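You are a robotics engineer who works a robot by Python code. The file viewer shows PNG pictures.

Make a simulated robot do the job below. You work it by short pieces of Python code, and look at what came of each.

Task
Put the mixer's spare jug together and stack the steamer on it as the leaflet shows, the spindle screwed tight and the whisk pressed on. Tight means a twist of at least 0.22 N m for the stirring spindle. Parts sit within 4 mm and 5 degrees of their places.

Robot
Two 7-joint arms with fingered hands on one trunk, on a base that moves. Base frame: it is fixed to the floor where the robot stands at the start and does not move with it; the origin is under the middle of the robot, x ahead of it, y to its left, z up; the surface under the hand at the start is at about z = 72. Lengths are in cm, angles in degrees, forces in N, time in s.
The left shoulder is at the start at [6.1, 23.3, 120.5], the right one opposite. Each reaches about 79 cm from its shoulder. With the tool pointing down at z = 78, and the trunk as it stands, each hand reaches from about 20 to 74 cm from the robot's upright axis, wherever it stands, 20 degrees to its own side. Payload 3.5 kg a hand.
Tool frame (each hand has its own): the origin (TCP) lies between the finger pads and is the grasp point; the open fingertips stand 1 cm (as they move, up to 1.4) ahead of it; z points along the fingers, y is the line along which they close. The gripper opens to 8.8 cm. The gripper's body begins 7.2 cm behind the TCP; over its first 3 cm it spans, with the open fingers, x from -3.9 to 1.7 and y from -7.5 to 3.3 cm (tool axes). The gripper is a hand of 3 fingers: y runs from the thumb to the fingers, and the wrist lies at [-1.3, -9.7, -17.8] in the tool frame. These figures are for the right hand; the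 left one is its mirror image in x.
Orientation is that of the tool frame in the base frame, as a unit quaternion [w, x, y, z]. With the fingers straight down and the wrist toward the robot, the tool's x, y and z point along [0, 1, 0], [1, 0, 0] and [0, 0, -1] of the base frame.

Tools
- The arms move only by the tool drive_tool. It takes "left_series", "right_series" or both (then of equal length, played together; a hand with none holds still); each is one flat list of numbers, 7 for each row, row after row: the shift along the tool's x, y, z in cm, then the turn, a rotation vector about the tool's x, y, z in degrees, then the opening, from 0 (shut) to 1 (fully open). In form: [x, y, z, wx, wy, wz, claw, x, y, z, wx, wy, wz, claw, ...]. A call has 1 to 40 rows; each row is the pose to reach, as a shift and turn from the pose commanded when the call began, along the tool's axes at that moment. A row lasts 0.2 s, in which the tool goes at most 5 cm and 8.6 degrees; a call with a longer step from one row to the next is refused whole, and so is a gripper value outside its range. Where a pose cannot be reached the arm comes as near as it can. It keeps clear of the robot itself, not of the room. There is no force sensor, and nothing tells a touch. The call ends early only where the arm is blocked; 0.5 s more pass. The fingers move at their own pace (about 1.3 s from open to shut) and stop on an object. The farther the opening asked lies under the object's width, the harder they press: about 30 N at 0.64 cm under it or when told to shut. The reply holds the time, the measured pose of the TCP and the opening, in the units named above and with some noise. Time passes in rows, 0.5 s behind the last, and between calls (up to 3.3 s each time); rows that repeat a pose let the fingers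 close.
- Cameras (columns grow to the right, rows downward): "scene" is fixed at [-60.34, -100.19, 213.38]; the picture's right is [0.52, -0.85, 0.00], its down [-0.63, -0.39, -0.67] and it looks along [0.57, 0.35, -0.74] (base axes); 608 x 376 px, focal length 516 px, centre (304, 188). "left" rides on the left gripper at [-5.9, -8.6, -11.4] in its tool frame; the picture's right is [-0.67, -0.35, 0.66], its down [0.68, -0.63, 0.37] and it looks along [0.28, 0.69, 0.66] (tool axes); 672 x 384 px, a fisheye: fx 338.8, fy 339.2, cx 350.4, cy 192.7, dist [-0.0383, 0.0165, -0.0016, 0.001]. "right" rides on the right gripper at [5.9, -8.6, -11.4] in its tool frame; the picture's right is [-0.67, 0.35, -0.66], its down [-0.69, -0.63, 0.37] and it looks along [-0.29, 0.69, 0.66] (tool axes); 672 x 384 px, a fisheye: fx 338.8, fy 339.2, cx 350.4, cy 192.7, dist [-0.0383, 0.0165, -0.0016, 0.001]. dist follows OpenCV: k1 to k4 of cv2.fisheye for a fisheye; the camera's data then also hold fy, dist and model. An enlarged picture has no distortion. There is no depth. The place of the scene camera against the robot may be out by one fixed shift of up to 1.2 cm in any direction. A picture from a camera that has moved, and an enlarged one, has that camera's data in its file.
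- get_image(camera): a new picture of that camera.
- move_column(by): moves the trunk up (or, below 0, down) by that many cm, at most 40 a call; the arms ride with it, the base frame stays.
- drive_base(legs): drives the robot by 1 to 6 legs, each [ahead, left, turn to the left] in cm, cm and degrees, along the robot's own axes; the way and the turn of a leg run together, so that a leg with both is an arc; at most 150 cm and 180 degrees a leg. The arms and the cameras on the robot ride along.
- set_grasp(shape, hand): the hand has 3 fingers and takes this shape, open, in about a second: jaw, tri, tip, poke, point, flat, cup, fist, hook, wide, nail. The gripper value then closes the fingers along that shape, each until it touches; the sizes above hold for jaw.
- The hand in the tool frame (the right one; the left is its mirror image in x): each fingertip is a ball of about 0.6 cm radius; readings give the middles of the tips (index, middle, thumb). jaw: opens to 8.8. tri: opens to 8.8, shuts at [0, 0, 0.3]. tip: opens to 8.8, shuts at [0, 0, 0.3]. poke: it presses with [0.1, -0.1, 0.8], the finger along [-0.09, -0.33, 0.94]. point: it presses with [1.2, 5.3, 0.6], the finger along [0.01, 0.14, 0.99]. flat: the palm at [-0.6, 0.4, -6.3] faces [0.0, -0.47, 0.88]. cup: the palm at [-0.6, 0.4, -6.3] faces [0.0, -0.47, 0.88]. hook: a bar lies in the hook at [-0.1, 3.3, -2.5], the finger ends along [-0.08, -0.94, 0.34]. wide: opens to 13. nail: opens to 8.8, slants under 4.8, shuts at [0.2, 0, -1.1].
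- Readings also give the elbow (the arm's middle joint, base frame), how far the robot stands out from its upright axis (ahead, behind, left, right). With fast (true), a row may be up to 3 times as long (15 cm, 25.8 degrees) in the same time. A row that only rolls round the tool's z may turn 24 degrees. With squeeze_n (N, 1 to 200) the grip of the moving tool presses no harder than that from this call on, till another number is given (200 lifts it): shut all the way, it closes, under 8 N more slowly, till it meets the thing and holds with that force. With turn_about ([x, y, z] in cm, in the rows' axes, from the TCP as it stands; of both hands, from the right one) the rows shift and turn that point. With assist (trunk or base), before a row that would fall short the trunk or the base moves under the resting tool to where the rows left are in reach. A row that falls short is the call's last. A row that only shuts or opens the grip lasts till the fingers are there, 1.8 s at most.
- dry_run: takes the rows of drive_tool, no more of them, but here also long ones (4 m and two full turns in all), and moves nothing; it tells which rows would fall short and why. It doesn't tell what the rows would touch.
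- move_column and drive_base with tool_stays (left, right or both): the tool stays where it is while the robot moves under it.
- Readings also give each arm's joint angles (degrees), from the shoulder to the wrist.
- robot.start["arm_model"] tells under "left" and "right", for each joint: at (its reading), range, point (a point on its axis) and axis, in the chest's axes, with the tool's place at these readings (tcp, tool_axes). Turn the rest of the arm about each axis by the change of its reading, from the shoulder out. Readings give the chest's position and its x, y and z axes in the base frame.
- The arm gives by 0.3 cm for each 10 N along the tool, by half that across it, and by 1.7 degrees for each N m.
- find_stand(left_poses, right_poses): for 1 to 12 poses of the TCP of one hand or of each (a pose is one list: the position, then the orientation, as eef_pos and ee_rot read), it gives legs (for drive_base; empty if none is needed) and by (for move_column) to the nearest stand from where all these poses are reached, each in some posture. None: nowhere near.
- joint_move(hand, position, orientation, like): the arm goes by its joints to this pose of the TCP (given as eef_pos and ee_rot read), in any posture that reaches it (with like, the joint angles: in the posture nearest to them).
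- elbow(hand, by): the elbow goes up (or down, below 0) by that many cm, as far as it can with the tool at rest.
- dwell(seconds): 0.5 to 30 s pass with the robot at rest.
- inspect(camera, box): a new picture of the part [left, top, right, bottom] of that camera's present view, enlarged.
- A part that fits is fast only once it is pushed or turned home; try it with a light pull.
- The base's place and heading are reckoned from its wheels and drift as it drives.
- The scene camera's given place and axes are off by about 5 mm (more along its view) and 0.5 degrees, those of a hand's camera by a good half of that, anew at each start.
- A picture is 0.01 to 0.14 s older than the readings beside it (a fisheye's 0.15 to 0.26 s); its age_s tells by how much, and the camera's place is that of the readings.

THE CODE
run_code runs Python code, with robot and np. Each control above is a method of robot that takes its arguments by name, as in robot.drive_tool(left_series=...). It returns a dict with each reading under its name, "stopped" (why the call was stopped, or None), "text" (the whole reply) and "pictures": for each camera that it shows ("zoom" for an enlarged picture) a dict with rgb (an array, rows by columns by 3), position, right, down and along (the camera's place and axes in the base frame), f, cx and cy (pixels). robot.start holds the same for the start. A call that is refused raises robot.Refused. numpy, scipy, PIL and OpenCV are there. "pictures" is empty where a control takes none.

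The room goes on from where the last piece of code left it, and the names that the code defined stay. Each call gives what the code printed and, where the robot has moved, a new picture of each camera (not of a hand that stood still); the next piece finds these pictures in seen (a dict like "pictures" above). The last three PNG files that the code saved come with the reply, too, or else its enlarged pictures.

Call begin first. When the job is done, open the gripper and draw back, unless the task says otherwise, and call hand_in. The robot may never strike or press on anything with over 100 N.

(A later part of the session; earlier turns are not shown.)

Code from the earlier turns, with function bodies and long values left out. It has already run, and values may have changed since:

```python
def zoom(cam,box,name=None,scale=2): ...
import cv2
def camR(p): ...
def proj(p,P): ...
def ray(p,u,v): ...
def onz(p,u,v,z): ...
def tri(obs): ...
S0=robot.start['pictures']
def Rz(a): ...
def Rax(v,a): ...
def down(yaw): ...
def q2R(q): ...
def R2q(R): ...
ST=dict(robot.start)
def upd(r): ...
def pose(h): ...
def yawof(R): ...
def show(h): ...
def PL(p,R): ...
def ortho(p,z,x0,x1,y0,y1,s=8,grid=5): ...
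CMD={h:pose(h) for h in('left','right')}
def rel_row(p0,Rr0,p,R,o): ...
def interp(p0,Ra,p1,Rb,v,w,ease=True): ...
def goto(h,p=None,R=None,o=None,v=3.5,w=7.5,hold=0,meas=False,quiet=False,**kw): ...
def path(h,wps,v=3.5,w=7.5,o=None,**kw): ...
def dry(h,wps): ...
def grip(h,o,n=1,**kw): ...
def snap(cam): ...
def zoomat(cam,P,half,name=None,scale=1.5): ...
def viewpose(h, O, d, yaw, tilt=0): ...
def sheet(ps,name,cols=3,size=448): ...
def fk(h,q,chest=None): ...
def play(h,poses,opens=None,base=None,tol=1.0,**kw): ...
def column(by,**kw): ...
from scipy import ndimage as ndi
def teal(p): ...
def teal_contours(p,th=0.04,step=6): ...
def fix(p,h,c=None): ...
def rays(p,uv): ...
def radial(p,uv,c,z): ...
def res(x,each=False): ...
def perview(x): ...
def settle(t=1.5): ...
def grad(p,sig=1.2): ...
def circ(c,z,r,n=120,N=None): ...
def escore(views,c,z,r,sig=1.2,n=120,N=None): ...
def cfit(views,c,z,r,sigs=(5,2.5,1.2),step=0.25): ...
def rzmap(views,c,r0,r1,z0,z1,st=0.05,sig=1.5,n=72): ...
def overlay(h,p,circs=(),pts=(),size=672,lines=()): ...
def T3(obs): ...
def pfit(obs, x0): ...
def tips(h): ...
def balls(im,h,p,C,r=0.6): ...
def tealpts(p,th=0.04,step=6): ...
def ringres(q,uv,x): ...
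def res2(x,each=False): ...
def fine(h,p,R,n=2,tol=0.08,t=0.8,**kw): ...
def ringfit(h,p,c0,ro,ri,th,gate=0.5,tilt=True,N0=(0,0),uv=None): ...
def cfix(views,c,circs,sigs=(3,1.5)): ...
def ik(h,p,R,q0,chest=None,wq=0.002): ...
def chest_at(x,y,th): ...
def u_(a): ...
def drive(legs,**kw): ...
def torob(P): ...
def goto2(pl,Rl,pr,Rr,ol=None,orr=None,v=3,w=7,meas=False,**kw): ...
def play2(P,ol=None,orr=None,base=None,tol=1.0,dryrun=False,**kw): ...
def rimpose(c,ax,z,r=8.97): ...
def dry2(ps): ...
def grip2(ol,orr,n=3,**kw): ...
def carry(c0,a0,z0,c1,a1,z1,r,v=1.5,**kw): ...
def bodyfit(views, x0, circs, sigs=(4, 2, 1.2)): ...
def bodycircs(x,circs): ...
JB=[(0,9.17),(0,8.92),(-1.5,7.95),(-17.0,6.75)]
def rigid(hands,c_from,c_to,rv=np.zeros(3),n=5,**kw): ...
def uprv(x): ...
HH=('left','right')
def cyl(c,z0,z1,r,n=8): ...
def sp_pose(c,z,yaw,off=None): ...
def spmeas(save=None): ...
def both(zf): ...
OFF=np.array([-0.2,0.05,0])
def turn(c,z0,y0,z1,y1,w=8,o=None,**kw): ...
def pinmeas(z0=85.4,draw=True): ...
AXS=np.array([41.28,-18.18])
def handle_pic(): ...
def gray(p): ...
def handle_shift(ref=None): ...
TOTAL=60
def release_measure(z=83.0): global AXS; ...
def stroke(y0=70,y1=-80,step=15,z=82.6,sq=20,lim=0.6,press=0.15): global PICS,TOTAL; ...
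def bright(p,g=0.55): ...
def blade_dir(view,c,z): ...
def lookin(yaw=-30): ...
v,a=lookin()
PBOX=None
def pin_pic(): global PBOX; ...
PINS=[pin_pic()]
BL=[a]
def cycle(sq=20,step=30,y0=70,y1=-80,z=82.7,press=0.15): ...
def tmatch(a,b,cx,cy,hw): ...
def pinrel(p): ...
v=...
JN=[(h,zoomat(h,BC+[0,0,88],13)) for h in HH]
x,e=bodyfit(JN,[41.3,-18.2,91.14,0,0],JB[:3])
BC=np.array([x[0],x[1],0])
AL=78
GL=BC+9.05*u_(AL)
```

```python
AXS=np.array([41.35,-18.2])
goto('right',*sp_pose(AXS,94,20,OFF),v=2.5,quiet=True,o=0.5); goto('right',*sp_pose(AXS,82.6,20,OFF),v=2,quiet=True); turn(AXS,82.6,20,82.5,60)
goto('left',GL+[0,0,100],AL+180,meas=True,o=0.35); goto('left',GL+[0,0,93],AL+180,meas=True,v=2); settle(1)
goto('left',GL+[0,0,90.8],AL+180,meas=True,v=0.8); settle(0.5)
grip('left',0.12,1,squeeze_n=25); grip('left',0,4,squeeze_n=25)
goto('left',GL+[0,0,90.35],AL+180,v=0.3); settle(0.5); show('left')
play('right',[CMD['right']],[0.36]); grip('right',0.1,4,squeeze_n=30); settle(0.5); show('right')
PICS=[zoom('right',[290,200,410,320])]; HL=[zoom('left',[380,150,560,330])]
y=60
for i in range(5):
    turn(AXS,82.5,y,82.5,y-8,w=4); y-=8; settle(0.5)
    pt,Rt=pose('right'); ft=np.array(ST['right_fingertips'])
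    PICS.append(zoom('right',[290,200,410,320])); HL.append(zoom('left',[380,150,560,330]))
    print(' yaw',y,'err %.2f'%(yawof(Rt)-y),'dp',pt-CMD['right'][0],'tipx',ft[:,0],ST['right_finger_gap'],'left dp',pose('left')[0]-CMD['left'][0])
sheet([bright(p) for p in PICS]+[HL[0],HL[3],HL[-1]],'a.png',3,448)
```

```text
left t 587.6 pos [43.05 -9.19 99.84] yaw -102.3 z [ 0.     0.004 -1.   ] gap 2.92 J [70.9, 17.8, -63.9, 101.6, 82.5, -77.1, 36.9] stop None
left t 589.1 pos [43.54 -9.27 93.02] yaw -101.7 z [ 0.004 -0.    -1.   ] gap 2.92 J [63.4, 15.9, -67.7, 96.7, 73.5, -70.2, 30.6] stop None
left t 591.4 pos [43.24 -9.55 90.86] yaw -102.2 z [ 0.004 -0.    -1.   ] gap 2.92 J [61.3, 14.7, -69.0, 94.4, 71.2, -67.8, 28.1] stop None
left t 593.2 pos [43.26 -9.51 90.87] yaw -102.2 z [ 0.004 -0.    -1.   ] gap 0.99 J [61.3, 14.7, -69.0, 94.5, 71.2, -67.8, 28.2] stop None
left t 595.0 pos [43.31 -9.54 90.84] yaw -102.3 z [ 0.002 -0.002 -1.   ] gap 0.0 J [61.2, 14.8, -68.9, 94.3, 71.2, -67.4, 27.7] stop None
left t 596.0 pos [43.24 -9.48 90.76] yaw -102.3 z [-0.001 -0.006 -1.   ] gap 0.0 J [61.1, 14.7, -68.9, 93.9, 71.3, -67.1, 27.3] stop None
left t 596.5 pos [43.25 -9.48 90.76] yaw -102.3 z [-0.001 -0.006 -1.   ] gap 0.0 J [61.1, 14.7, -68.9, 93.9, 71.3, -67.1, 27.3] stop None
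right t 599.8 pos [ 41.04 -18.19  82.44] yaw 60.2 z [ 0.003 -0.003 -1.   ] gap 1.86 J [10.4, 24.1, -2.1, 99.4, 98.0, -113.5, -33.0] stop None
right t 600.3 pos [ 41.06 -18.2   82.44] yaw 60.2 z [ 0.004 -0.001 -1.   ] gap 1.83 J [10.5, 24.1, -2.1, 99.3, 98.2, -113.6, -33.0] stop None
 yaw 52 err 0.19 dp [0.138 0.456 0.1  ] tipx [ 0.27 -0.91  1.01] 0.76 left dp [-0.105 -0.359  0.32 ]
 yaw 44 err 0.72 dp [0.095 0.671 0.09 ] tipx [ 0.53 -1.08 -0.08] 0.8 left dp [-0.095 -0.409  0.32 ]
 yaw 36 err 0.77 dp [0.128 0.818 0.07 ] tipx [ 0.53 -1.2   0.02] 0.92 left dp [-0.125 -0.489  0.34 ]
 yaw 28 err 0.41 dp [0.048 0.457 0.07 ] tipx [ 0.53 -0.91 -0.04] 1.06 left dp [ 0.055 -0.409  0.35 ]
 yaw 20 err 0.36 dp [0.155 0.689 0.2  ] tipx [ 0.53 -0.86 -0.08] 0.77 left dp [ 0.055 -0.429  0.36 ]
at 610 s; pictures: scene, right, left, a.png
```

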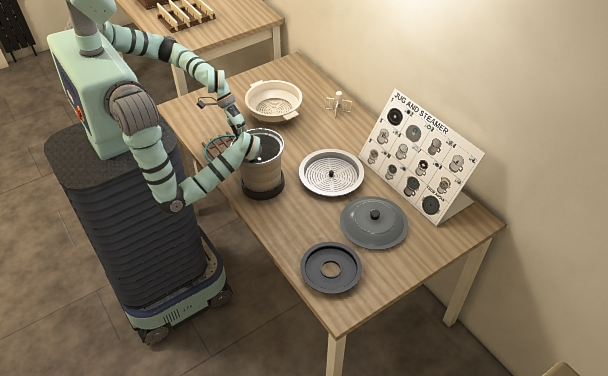

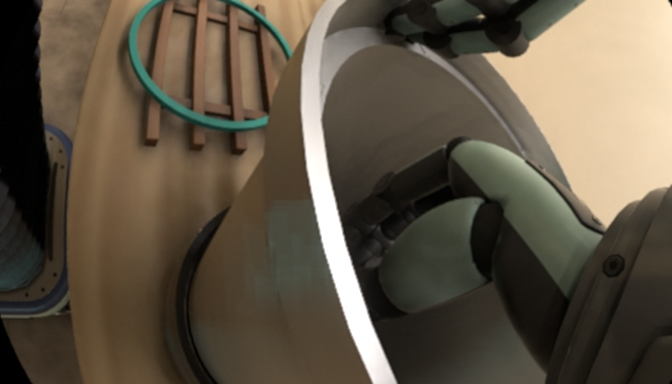

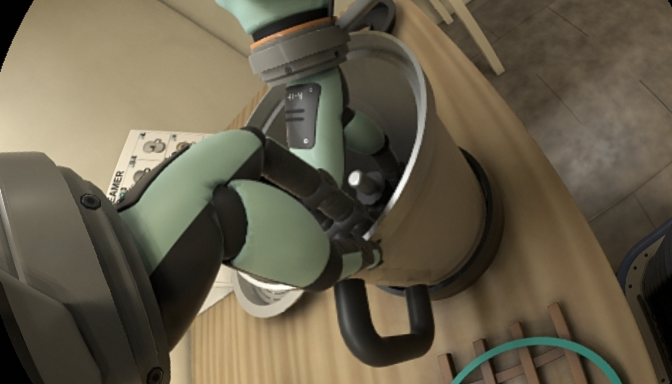

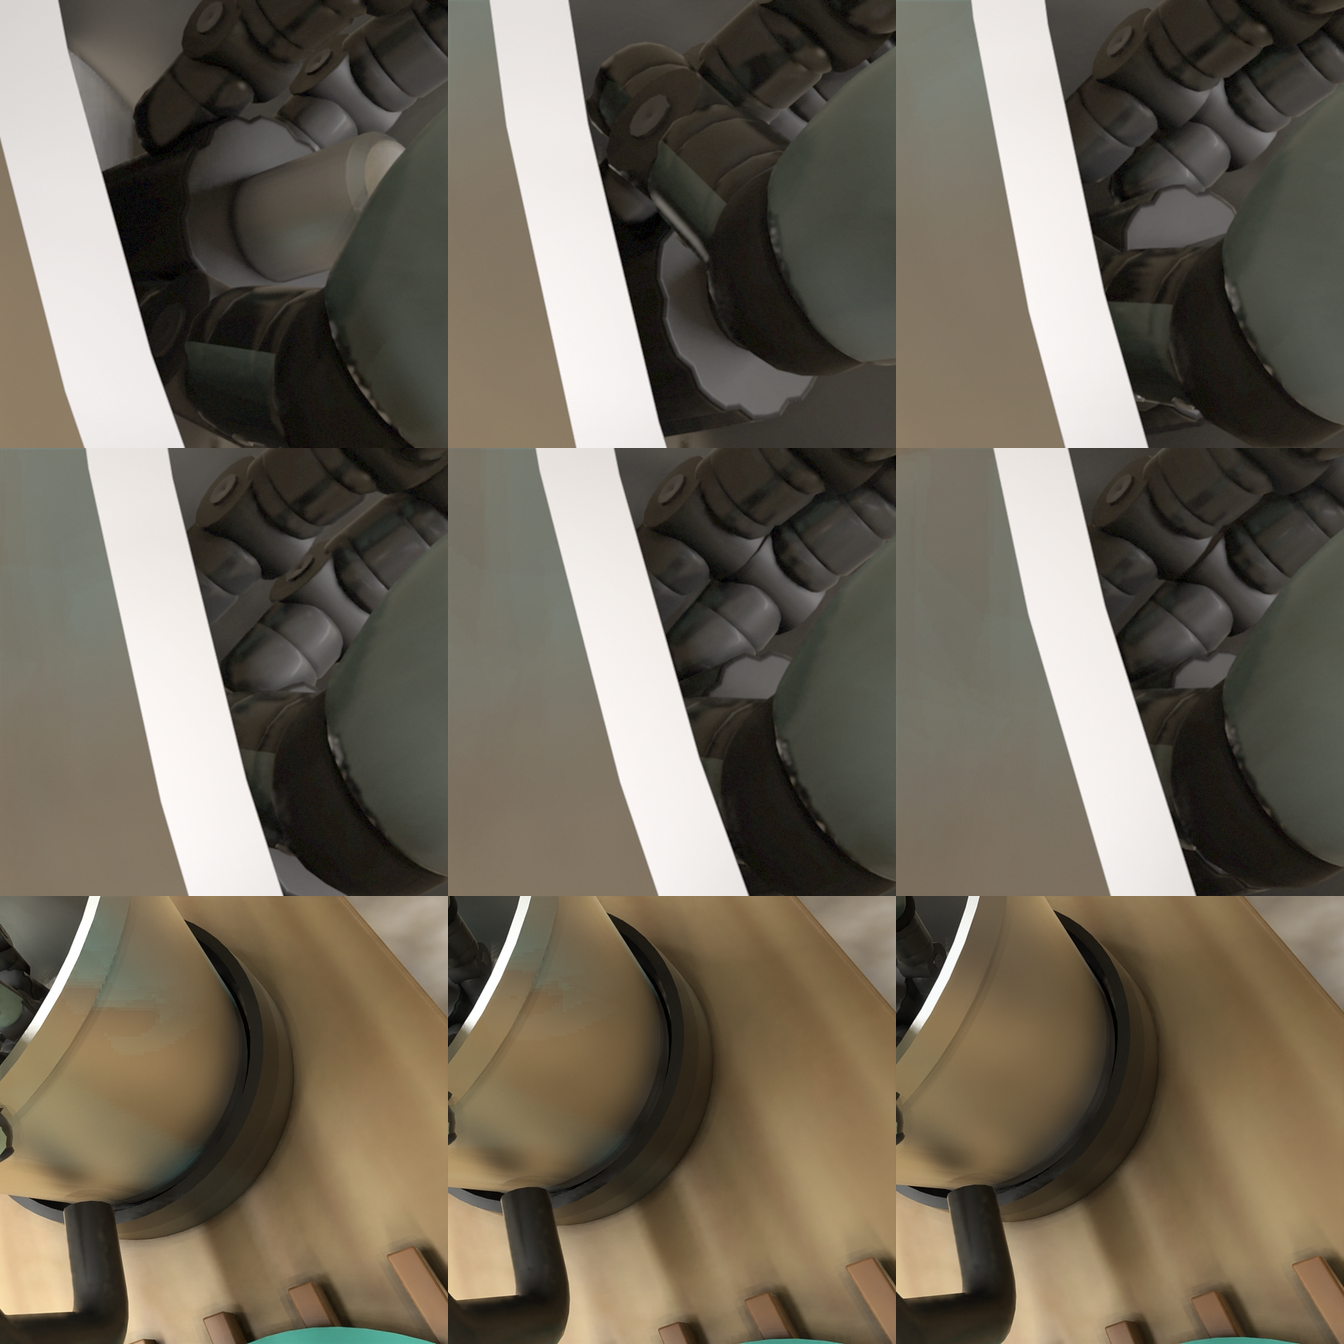

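```python
pt,Rt=CMD['right']
goto('right',pt+Rt@[0.4,0,0],Rt,v=0.3); goto('right',CMD['right'][0]+[0,0,4],Rt,v=0.7)
goto('right',CMD['right'][0]+[0,0,13],Rt,v=2)
grip('right',0.5,1)
goto('left',GL+[0,0,90.75],AL+180,v=0.3,quiet=True); grip('left',0.35,2); goto('left',GL+[0,0,95],AL+180,v=1.5); goto('left',[53,4,105],-100,meas=True)
R=down(0); goto('right',np.r_[AXS,100]+R@[-4,3,0],R,meas=True); settle(1.5)
JN=[(h,zoomat(h,BC+[0,-1,88],13)) for h in HH]
c=cfix(JN,[42.5,-19.5],[(91.14+dz,r) for dz,r in JB[:3]],sigs=(14,8,4)); print(c)
x,e=bodyfit(JN,[*c,91.14,0,0],JB[:3]); print(x,e)
v=('right',zoomat('right',np.r_[x[:2],78],8)); a=blade_dir(v,x[:2],76.1); print('blade',a)
sheet([overlay(*v_,bodycircs(x,JB)[:3]) for v_ in JN]+[ortho(fix(JN[0][1],'left'),87.4,38,54,-16,0,s=40,grid=1),v[1]],'a.png',2,672)
```

```text
right t 610.3 pos [ 41.33 -17.3   82.7 ] yaw 20.4 z [ 0.001  0.004 -1.   ] gap 0.79 J [-0.4, 12.3, 2.6, 113.8, 67.5, -97.9, -9.8] stop None
right t 612.1 pos [ 41.06 -17.57  86.5 ] yaw 20.0 z [-0.002  0.004 -1.   ] gap 0.79 J [1.6, 14.8, 3.2, 119.5, 72.4, -105.7, -0.6] stop None
right t 614.3 pos [ 41.2  -17.43  99.32] yaw 20.0 z [-0.003  0.002 -1.   ] gap 0.83 J [14.8, 31.1, 3.1, 131.6, 97.2, -123.7, 33.5] stop None
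right t 615.3 pos [ 41.15 -17.51  99.4 ] yaw 20.0 z [-0.005  0.003 -1.   ] gap 4.33 J [14.7, 31.2, 3.2, 131.8, 97.3, -123.6, 33.5] stop None
left t 617.7 pos [43.41 -9.59 90.8 ] yaw -101.9 z [-0.002  0.002 -1.   ] gap 2.86 J [61.2, 14.7, -68.9, 93.9, 71.4, -67.4, 27.7] stop None
left t 619.1 pos [43.25 -9.54 95.18] yaw -101.9 z [-0.002  0.002 -1.   ] gap 2.83 J [64.9, 15.9, -66.0, 97.9, 76.2, -72.9, 32.0] stop None
left t 621.3 pos [ 53.17   4.06 104.82] yaw -100.3 z [ 0. -0. -1.] gap 2.83 J [65.7, 46.7, -53.6, 117.0, 100.2, -77.1, 24.8] stop None
right t 622.6 pos [ 44.21 -22.15 100.07] yaw 0.2 z [ 0.008 -0.003 -1.   ] gap 4.35 J [18.3, 29.9, 4.4, 127.1, 84.4, -123.1, 44.3] stop None
[ 41.665 -18.456]
[ 41.756 -18.446  91.261   0.02   -0.006] 1.2248016753006812
blade 14.0
at 624 s; pictures: scene, right, left, a.png
```

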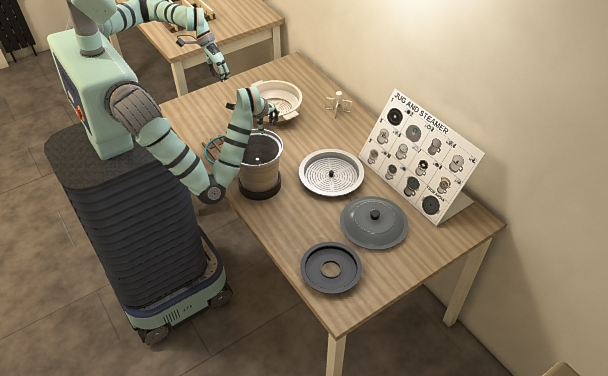

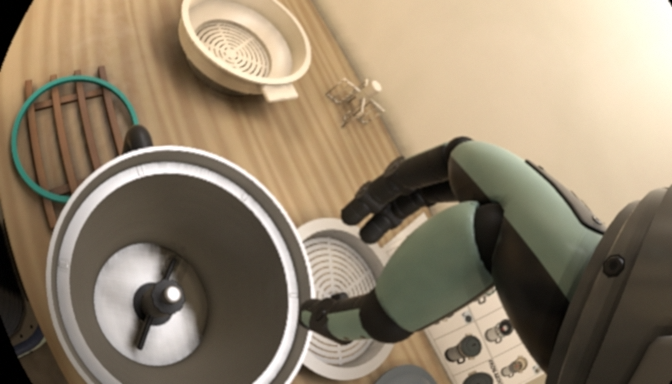

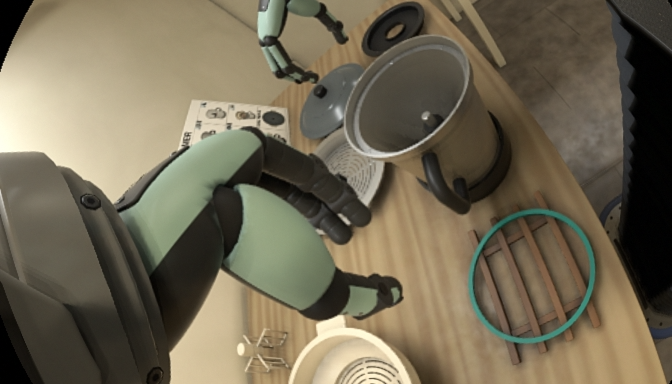

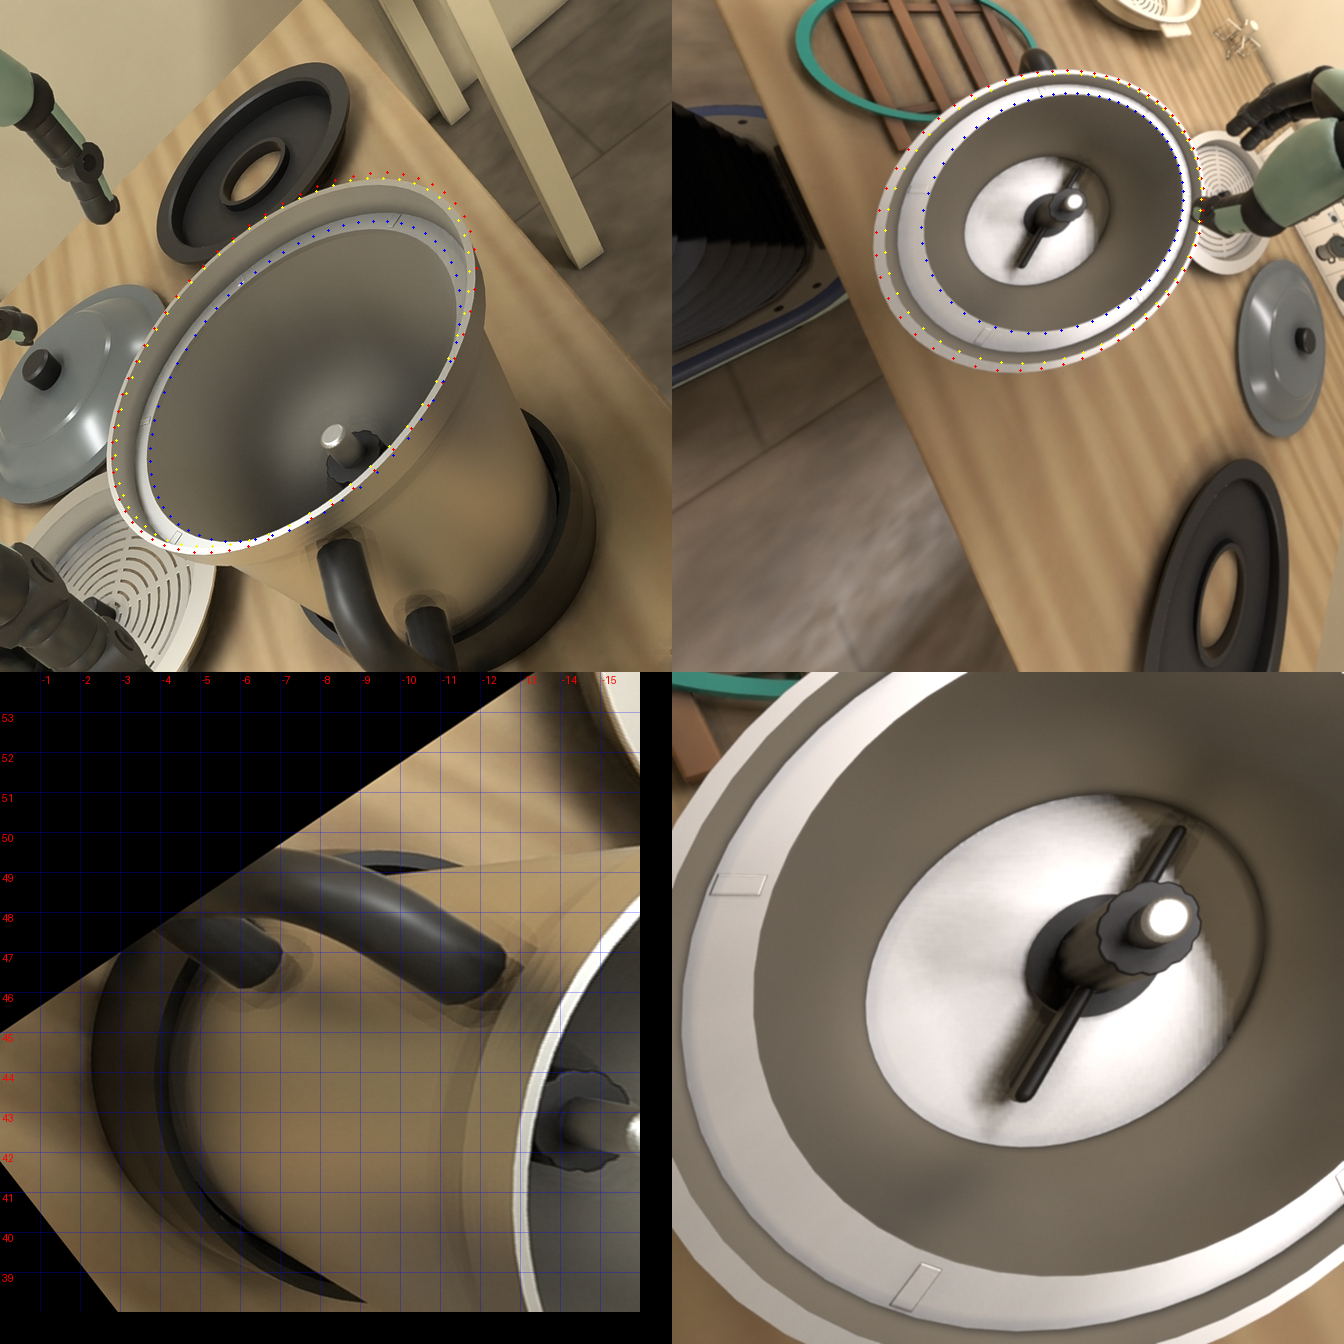

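```python
BC=np.array([41.68,-18.45,0]); AXS=BC[:2].copy()
def camyaw():
    p=snap('right'); M=camR(p).T@CAMT.T
    U,_,Vt=np.linalg.svd(M); return yawof(U@Vt)
CAMT=np.mean([q2R(robot.start['right_ee_rot']).T@camR(S0['right']).T],0)
OFF=np.array([-0.1,0.0,0])
goto('right',*sp_pose(AXS,94,20,OFF),v=2.5,quiet=True,o=0.5,meas=True); goto('right',*sp_pose(AXS,82.6,20,OFF),v=2,quiet=True,meas=True); turn(AXS,82.6,20,82.5,62); turn(AXS,82.5,62,82.5,55,w=4)
def sp_in_tool():
    pr=zoomat('right',np.r_[AXS,84],4); pt,Rt=pose('right')
    c=cfix([('right',pr)],AXS,[(83.1,1.47),(85.15,0.55)],sigs=(6,3,1.5)); return c,Rt.T@(np.r_[c,83.1]-pt),overlay('right',pr,[(*c,83.1,1.47),(*c,85.15,.55)])
base={}; ims=[]
for y in range(50,9,-5):
    turn(AXS,82.5,y+5,82.5,y,w=4); settle(0.5); base[y]=camyaw()-y
    if y in(50,30,10):
        c,it,im=sp_in_tool(); ims.append(im); print(y,c,it,pose('right')[0])
print({k:round(v,2) for k,v in base.items()})
turn(AXS,82.5,10,82.5,-50); settle(1); c,it,im=sp_in_tool(); ims.append(im); print(-50,c,it,pose('right')[0])
sheet(ims,'a.png',4,336)
```

```text
50 [ 41.728 -18.584] [-0.294 -0.045 -0.561] [ 41.53 -18.36  82.54]
30 [ 41.747 -18.724] [-0.458  0.043 -0.669] [ 41.48 -18.35  82.43]
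10 [ 41.675 -18.592] [-0.202  0.05  -0.521] [ 41.59 -18.4   82.58]
{50: 0.29, 45: 0.21, 40: 0.12, 35: 0.23, 30: 0.23, 25: 0.2, 20: 0.31, 15: 0.29, 10: 0.3}
-50 [ 41.861 -18.57 ] [-0.131  0.358 -0.492] [ 41.73 -18.21  82.61]
at 649 s; pictures: scene, right, a.png
```

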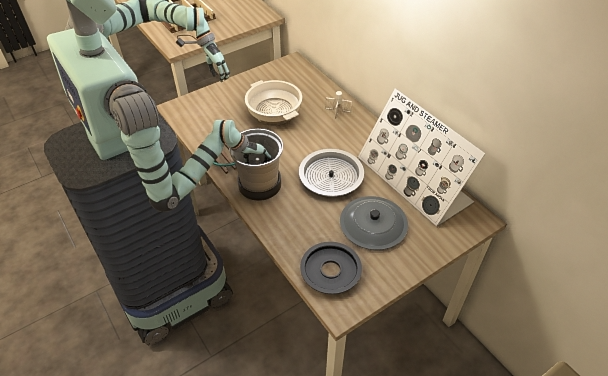

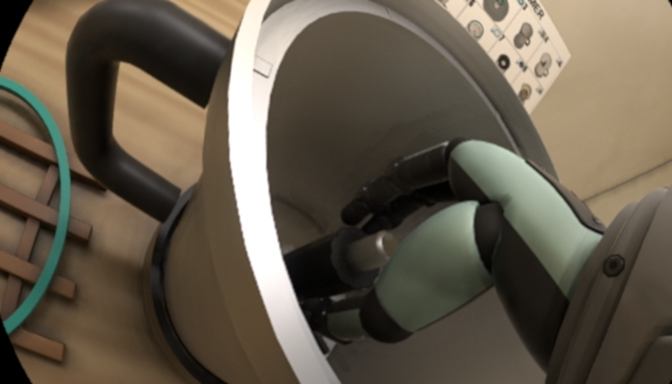

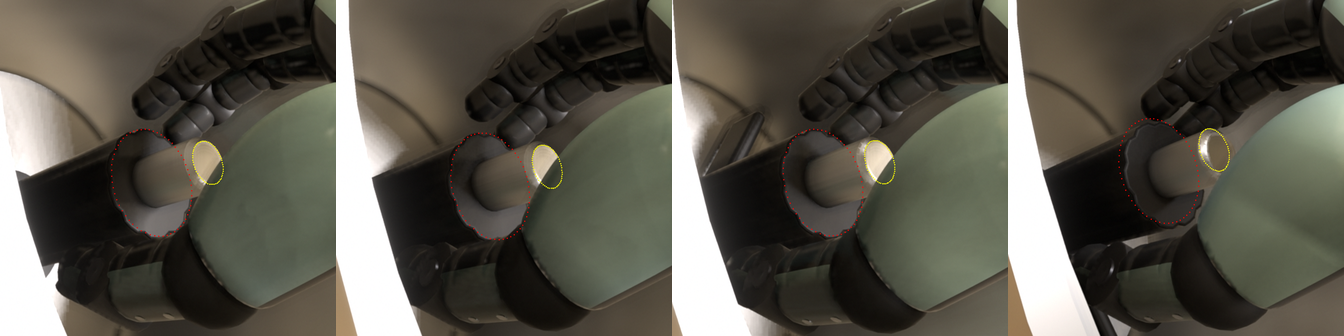

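```python
AXS=np.array([41.85,-18.68]); OFF=np.array([-0.05,0,0])
turn(AXS,82.5,-50,82.4,62); turn(AXS,82.4,62,82.4,54,w=4); settle(0.7)
c,it,im=sp_in_tool(); print(c,it)
play('right',[CMD['right']],[0.36]); grip('right',0.12,4,squeeze_n=20); settle(0.5); print(ST['right_fingertips'])
c,it,im=sp_in_tool(); print(c,it)
GL=np.array([41.72,-18.52,0])+9.15*u_(AL)
goto('left',GL+[0,0,100],AL+180,meas=True,o=0.2); goto('left',GL+[0,0,93],AL+180,meas=True,v=2); settle(1)
goto('left',GL+[0,0,91.2],AL+180,meas=True,v=0.8); grip('left',0.1,1)
goto('left',GL+[0,0,90.25],AL+180,v=0.3); settle(0.5); show('left'); print(ST['left_fingertips'])
def tighten(y,n,step=4,z=82.4):
    global PICS,HL
    PICS=[zoom('right',[290,200,410,320])]; HL=[zoom('left',[300,180,520,384])]; ft0=np.array(ST['right_fingertips']); print('start lag %.2f'%(camyaw()-y))
    for i in range(n):
        turn(AXS,z,y,z,y-step,w=4); y-=step; settle(0.5)
        pt,Rt=pose('right'); ft=np.array(ST['right_fingertips']); lag=camyaw()-y
        PICS.append(zoom('right',[290,200,410,320])); HL.append(zoom('left',[300,180,520,384]))
        print(' yaw',y,'lag %.2f'%lag,'dp',pt-CMD['right'][0],'tipx',ft[:,0],'gap',ST['right_finger_gap'],'left dp',pose('left')[0]-CMD['left'][0])
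        if np.abs(ft-ft0)[:,0].max()>0.55 or ST['right_finger_gap']<1.5 or lag>1.2: print('stop'); break
    return y
y=tighten(54,8)
sheet([bright(p) for p in PICS]+[HL[0],HL[-1]],'a.png',4,336)
```

```text
[ 41.913 -18.545] [ 0.068  0.257 -0.708]
right t 656.8 pos [ 41.95 -18.8   82.41] yaw 54.3 z [ 0.002  0.006 -1.   ] gap 1.77 J [19.0, 52.9, -32.7, 99.9, 102.4, -70.3, -36.2] stop None
[[0.74, 1.6, 0.4], [-0.9, 1.4, 0.31], [0.0, -1.96, 0.31]]
[ 41.709 -18.499] [ 0.38   0.102 -0.689]
left t 659.2 pos [ 43.77  -9.53 100.1 ] yaw -101.9 z [ 0.002 -0.    -1.   ] gap 1.7 J [71.8, 18.2, -64.0, 100.8, 83.0, -76.2, 36.3] stop None
left t 660.8 pos [43.49 -9.54 92.92] yaw -101.9 z [ 0.002 -0.002 -1.   ] gap 1.7 J [63.9, 15.9, -68.3, 96.3, 73.6, -69.3, 30.4] stop None
left t 663.1 pos [43.65 -9.65 91.09] yaw -101.9 z [-0.004  0.    -1.   ] gap 1.7 J [62.4, 15.0, -69.0, 93.8, 72.4, -67.1, 27.9] stop None
left t 664.4 pos [43.68 -9.66 91.12] yaw -101.8 z [-0.006 -0.001 -1.   ] gap 0.8 J [62.4, 15.0, -69.0, 93.9, 72.3, -67.1, 28.1] stop None
left t 665.8 pos [43.41 -9.73 90.78] yaw -101.8 z [-0.007 -0.005 -1.   ] gap 0.83 J [61.6, 14.9, -69.3, 93.2, 71.7, -66.0, 27.1] stop None
left t 666.3 pos [43.41 -9.72 90.8 ] yaw -101.8 z [-0.007 -0.005 -1.   ] gap 0.83 J [61.6, 14.9, -69.2, 93.2, 71.7, -66.0, 27.0] stop None
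[[-0.53, 0.9, 0.24], [0.91, 1.03, 0.3], [-0.08, -1.14, 0.26]]
start lag 0.59
 yaw 50 lag 0.65 dp [-0.052 -0.002  0.07 ] tipx [ 0.31 -0.9  -0.12] gap 1.76 left dp [-0.172 -0.14   0.54 ]
 yaw 46 lag 0.49 dp [-0.054 -0.035  0.07 ] tipx [ 0.53 -0.96 -0.2 ] gap 1.74 left dp [-0.192 -0.18   0.57 ]
 yaw 42 lag 0.58 dp [-0.077 -0.057  0.07 ] tipx [ 0.6  -0.96 -0.34] gap 1.72 left dp [ 0.008 -0.16   0.6  ]
 yaw 38 lag 0.73 dp [-0.259 -0.059  0.08 ] tipx [ 0.6  -0.95 -0.19] gap 1.65 left dp [-0.022 -0.16   0.47 ]
 yaw 34 lag 0.23 dp [-0.062 -0.301  0.03 ] tipx [ 0.76 -0.85  0.76] gap 1.58 left dp [-0.052 -0.18   0.3  ]
stop
at 674 s; pictures: scene, right, left, a.png
```

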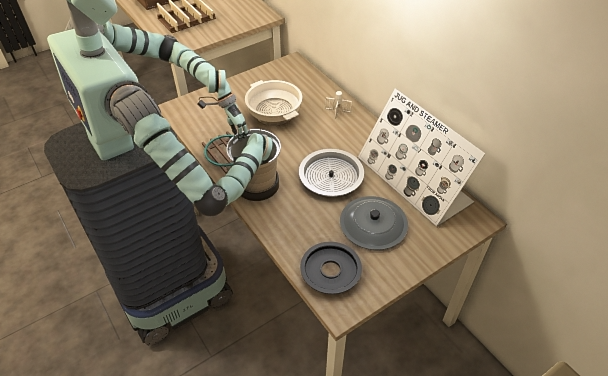

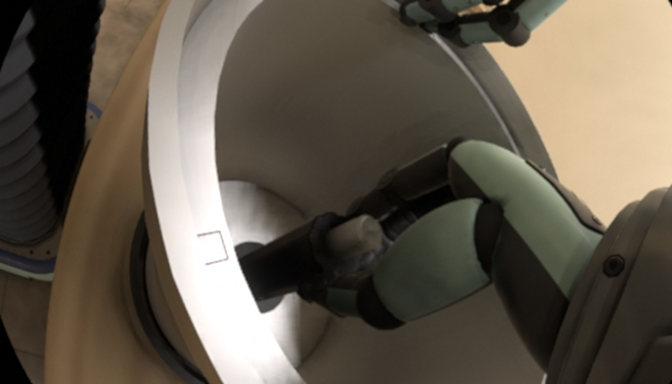

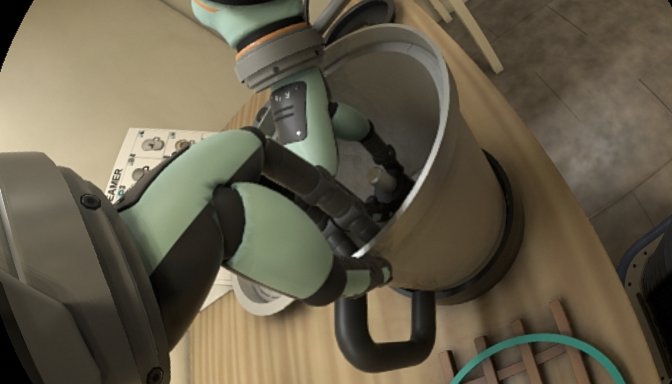

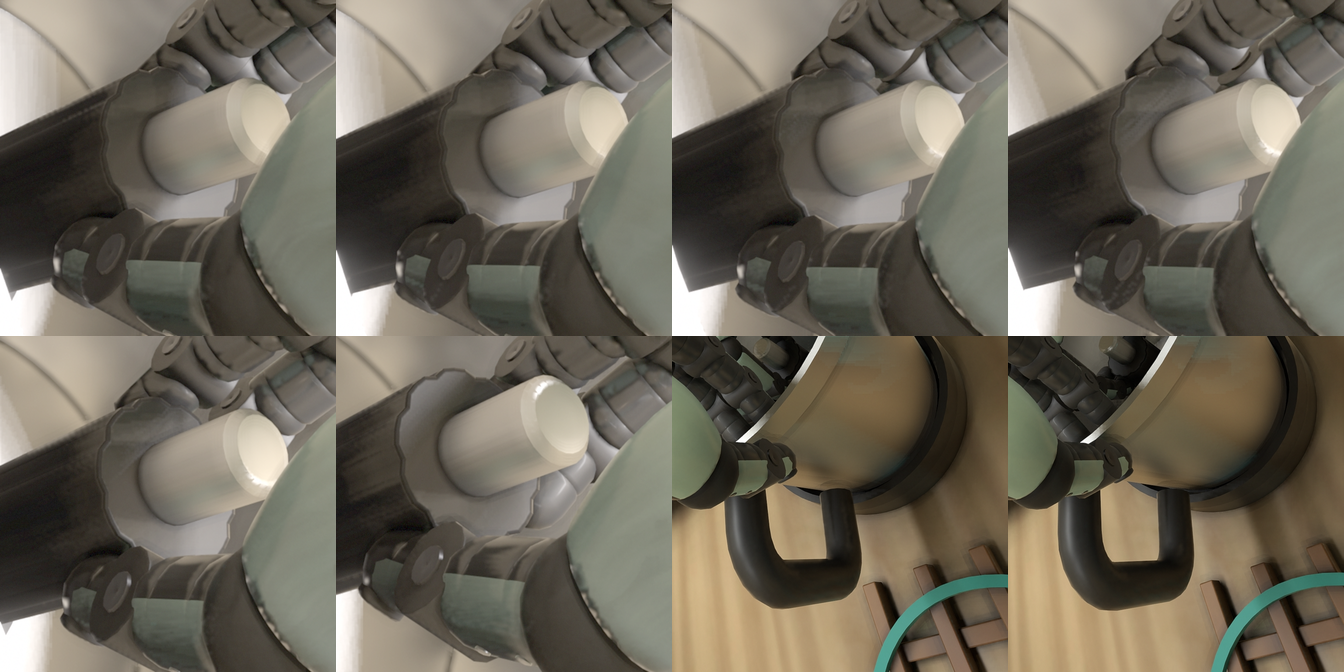

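```python
grip('right',0.5,2); settle(1)
c,it,im=sp_in_tool(); print(c,it, 'left dp',pose('left')[0]-CMD['left'][0])
def centre(y,z,want=(-0.15,0.05),n=3):
    global AXS
    for i in range(n):
        c,it,im=sp_in_tool(); e=np.array([it[0]-want[0],it[1]-want[1],0]); print('   in tool',it[:2])
        if np.hypot(*e[:2])<0.09: break
        AXS=AXS+(CMD['right'][1]@e)[:2]*0.85
        goto('right',*sp_pose(AXS,z,y,OFF),quiet=True); settle(0.6)
    return im
goto('right',*sp_pose(AXS,82.8,34,OFF),quiet=True); settle(0.5)
im=centre(34,82.8)
play('right',[CMD['right']],[0.36]); grip('right',0.12,4,squeeze_n=20); settle(0.5); print(ST['right_fingertips'], sp_in_tool()[1])
for z in np.arange(82.6,81.35,-0.2):
    goto('right',*sp_pose(AXS,z,34,OFF),quiet=True); settle(0.5)
    print('cmd %.1f'%z,'dz %.2f'%(pose('right')[0][2]-z),ST['right_fingertips'],ST['right_finger_gap'])
    if ST['right_finger_gap']<1.5: break
grip('right',0.5,2)
goto('right',*sp_pose(AXS,82.4,34,OFF),quiet=True)
```

```text
right t 675.7 pos [ 41.83 -18.65  82.48] yaw 34.1 z [ 0.     0.004 -1.   ] gap 4.34 J [13.1, 53.5, -30.3, 107.3, 84.1, -60.7, -13.3] stop None
[ 42.454 -18.683] [-0.386  0.517 -0.62 ] left dp [ 0.018 -0.04   0.48 ]
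   in tool [0.343 1.018]
   in tool [-0.202  0.318]
   in tool [0.838 0.046]
right t 685.0 pos [ 41.8  -17.38  82.76] yaw 34.1 z [ 0.001  0.002 -1.   ] gap 2.1 J [12.7, 52.0, -30.4, 109.5, 81.1, -62.3, -9.7] stop None
[[0.59, 1.37, 0.14], [-0.8, 1.2, 0.02], [-0.21, -2.14, 0.2]] [ 0.347 -0.119 -0.339]
cmd 82.6 dz 0.12 [[0.59, 1.37, 0.14], [-0.8, 1.2, 0.02], [-0.21, -2.14, 0.2]] 2.1
cmd 82.4 dz 0.43 [[0.59, 1.37, 0.14], [-0.8, 1.2, 0.02], [-0.21, -2.14, 0.2]] 2.11
cmd 82.2 dz 0.62 [[0.56, 1.32, 0.18], [-0.92, 1.08, 0.14], [-0.21, -2.14, 0.2]] 2.11
cmd 82.0 dz 0.79 [[0.52, 1.31, 0.2], [-0.9, 1.13, 0.05], [-0.21, -2.14, 0.2]] 2.12
cmd 81.8 dz 0.87 [[0.52, 1.31, 0.2], [-0.9, 1.13, 0.05], [-0.24, -2.28, 0.3]] 2.14
OFF/STOPPED None err 1.05 cm 0.2 deg
right t 691.0 pos [ 41.88 -17.26  82.62] yaw 34.1 z [ 0.001 -0.003 -1.   ] gap 2.15 J [12.8, 51.5, -30.7, 108.6, 80.8, -61.9, -10.4] stop None
Traceback (most recent call last):
  File "code66", line 16, in <module>
    goto('right',*sp_pose(AXS,z,34,OFF),quiet=True); settle(0.5)
    ~~~~^^^^^^^^^^^^^^^^^^^^^^^^^^^^^^^^^^^^^^^^^^^
  File "code6", line 37, in goto
    r=play(h,ps,None if o is None else [o]*len(ps),base=(p0,Ra),**kw)
  File "code11", line 30, in play
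    raise RuntimeError('move fell short')
RuntimeError: move fell short
at 691 s; pictures: scene, right, left, 978_zoom.png, 982_zoom.png, 989_zoom.png
```

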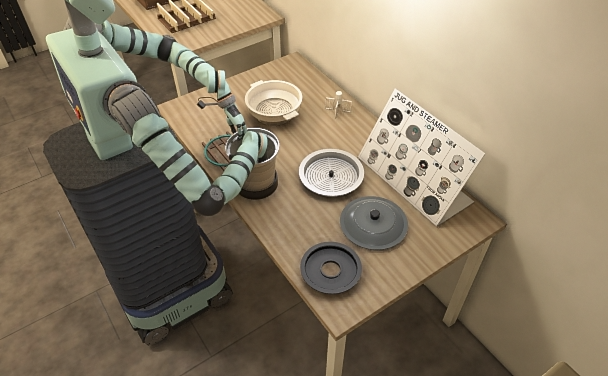

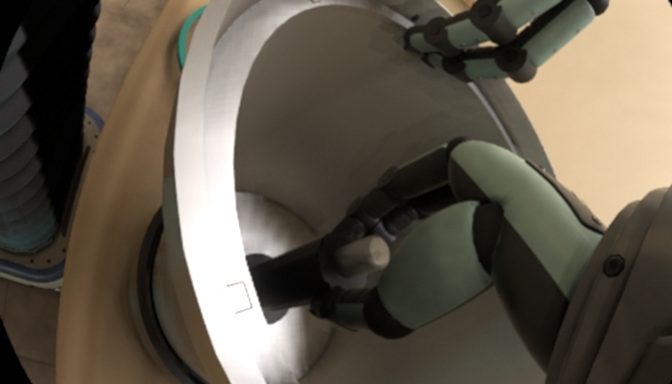

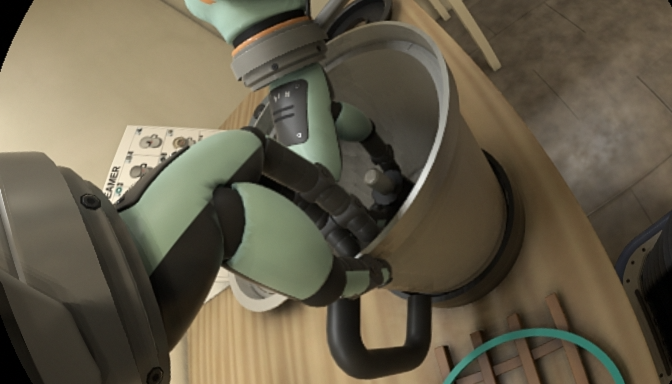

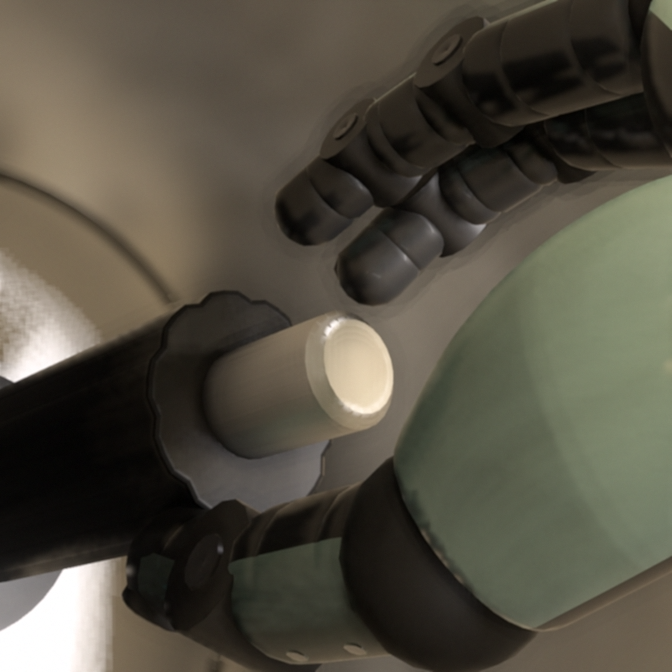

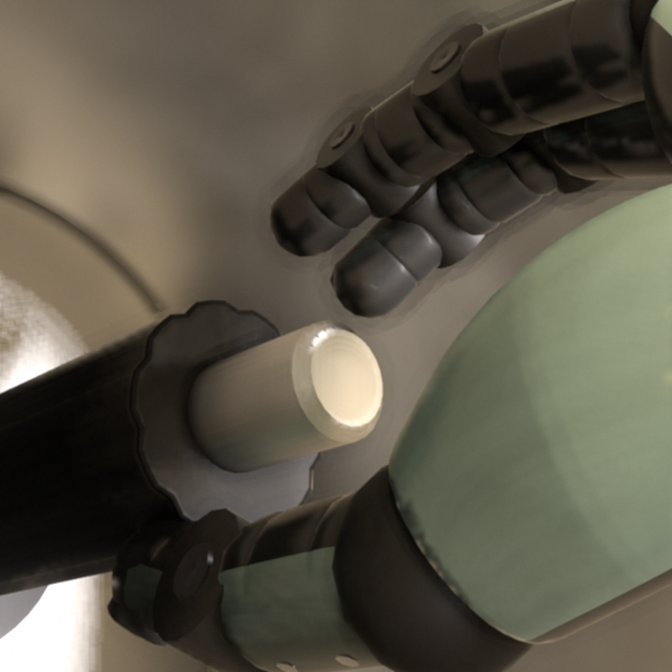

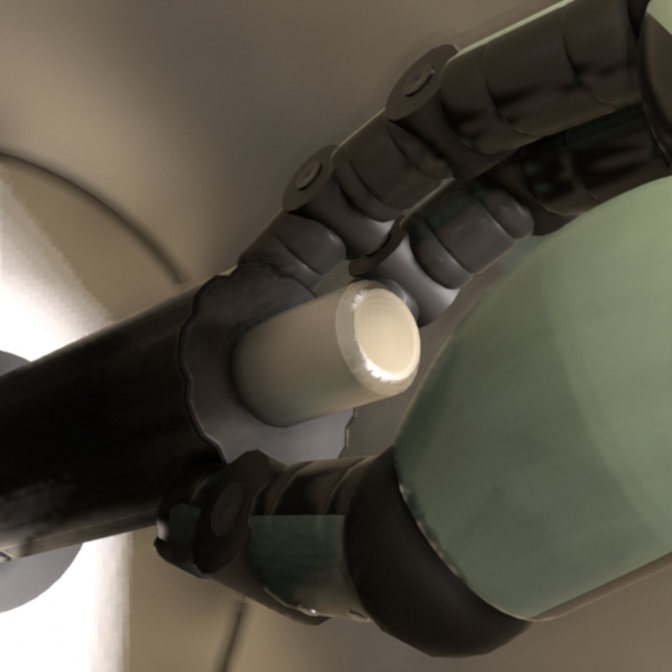

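```python
CMD['right']=sp_pose(AXS,81.6,34,OFF)
goto('right',*sp_pose(AXS,82.75,34,OFF),v=0.6)
grip('right',0.55,2); settle(0.5); show('right')
goto('left',GL+[0,0,91.0],AL+180,v=0.4); grip('left',0.3,1); goto('left',GL+[0,0,95],AL+180,v=1.5); goto('left',[53,4,105],-100,meas=True)
goto('right',pose('right')[0]+[0,0,4],34,v=1,meas=True); goto('right',pose('right')[0]+[0,0,13],34,v=2.5,meas=True)
def survey():
    global BC
    R=down(0); goto('right',np.r_[BC[:2],100]+R@[-4,3,0],R,meas=True,quiet=True); settle(1.5)
    JN=[(h,zoomat(h,BC+[0,0,88],13)) for h in HH]
    JCc=[(91.14+dz,r) for dz,r in JB[:3]]
    c=cfix(JN,BC,JCc,sigs=(14,8,4,2)); print('jug',c,[cfix([v_],c,JCc,sigs=(4,2)) for v_ in JN])
    v=('right',zoomat('right',np.r_[c,78],8)); a=blade_dir(v,c,76.1); print('blade',a)
    sp=cfix([v],c,[(83.1,1.47),(85.15,.55)],sigs=(6,3,1.5)); print('spindle',sp)
    hv=('left',zoomat('left',np.r_[c,84]+11*u_(54),9)); g=cv2.GaussianBlur(hv[1]['rgb'].astype(np.float32).mean(-1),(0,0),2); A=np.arange(30,80,0.5); sc_=[]
    for an in A:
        P=np.array([np.r_[c,z]+r*u_(an) for r,z in[(9,87.4),(10,87.4),(11,87.4),(12.7,86),(12.7,85),(12.6,84),(12.5,83),(12.4,82)]])
        P=np.vstack([P+d*u_(an+90) for d in(-0.7,-.35,0,.35,.7)])
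        uv=proj(fix(hv[1],'left'),P).astype(np.float32); sc_.append(cv2.remap(g,uv[None,:,0],uv[None,:,1],cv2.INTER_LINEAR).mean())
    ha=A[np.argmin(ndi.gaussian_filter1d(sc_,2))]; print('handle',ha,'blade-handle',a-ha)
    BC=np.r_[c,0]
    sheet([overlay(*v_,[(*c,z,r) for z,r in JCc]) for v_ in JN]+[overlay(*hv,lines=[[np.r_[c,87.4]+r*u_(ha) for r in(8,13)]]),overlay(*v,[(*sp,83.1,1.47)],lines=[np.r_[c,76.9]+np.outer([-5.5,5.5],u_(a))])],'a.png',2,600)
    return a,ha,sp
a,ha,sp=survey()
```

```text
right t 691.9 pos [ 41.8  -17.32  82.73] yaw 34.1 z [-0.002  0.001 -1.   ] gap 2.07 J [12.8, 52.1, -30.6, 109.4, 81.0, -62.1, -9.7] stop None
right t 693.8 pos [ 41.8  -17.33  82.76] yaw 34.1 z [ 0.003  0.005 -1.   ] gap 4.78 J [12.9, 51.9, -30.7, 109.5, 81.0, -62.0, -9.7] stop None
right t 694.3 pos [ 41.79 -17.33  82.76] yaw 34.1 z [ 0.003  0.005 -1.   ] gap 4.78 J [12.9, 51.9, -30.7, 109.5, 81.0, -62.0, -9.6] stop None
left t 695.1 pos [43.57 -9.61 90.96] yaw -101.8 z [-0.002  0.    -1.   ] gap 0.71 J [61.9, 14.9, -69.3, 93.4, 71.9, -66.6, 27.6] stop None
left t 695.8 pos [43.45 -9.78 90.96] yaw -101.8 z [-0.002  0.002 -1.   ] gap 2.64 J [62.0, 14.8, -69.3, 93.4, 72.0, -66.6, 27.5] stop None
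left t 697.2 pos [43.77 -9.74 94.87] yaw -101.8 z [-0.004  0.002 -1.   ] gap 2.46 J [66.2, 16.4, -67.3, 97.0, 76.7, -70.6, 31.5] stop None
left t 699.2 pos [ 52.93   4.08 105.11] yaw -100.3 z [-0.004 -0.002 -1.   ] gap 2.46 J [67.4, 47.9, -55.1, 117.7, 100.6, -75.3, 25.1] stop None
right t 700.7 pos [ 41.99 -16.98  86.82] yaw 34.2 z [-0.001 -0.006 -1.   ] gap 4.78 J [15.2, 56.1, -29.7, 115.3, 83.5, -65.6, -2.7] stop None
right t 702.8 pos [ 41.98 -17.13  99.77] yaw 34.1 z [-0.005  0.003 -1.   ] gap 4.78 J [26.2, 69.5, -23.9, 126.9, 100.7, -74.3, 12.5] stop None
jug [ 41.055 -17.704] [array([ 41.344, -17.768]), array([ 41.048, -17.538])]
blade 6.0
spindle [ 41.176 -17.722]
handle 51.5 blade-handle -45.5
at 706 s; pictures: scene, right, left, a.png
```

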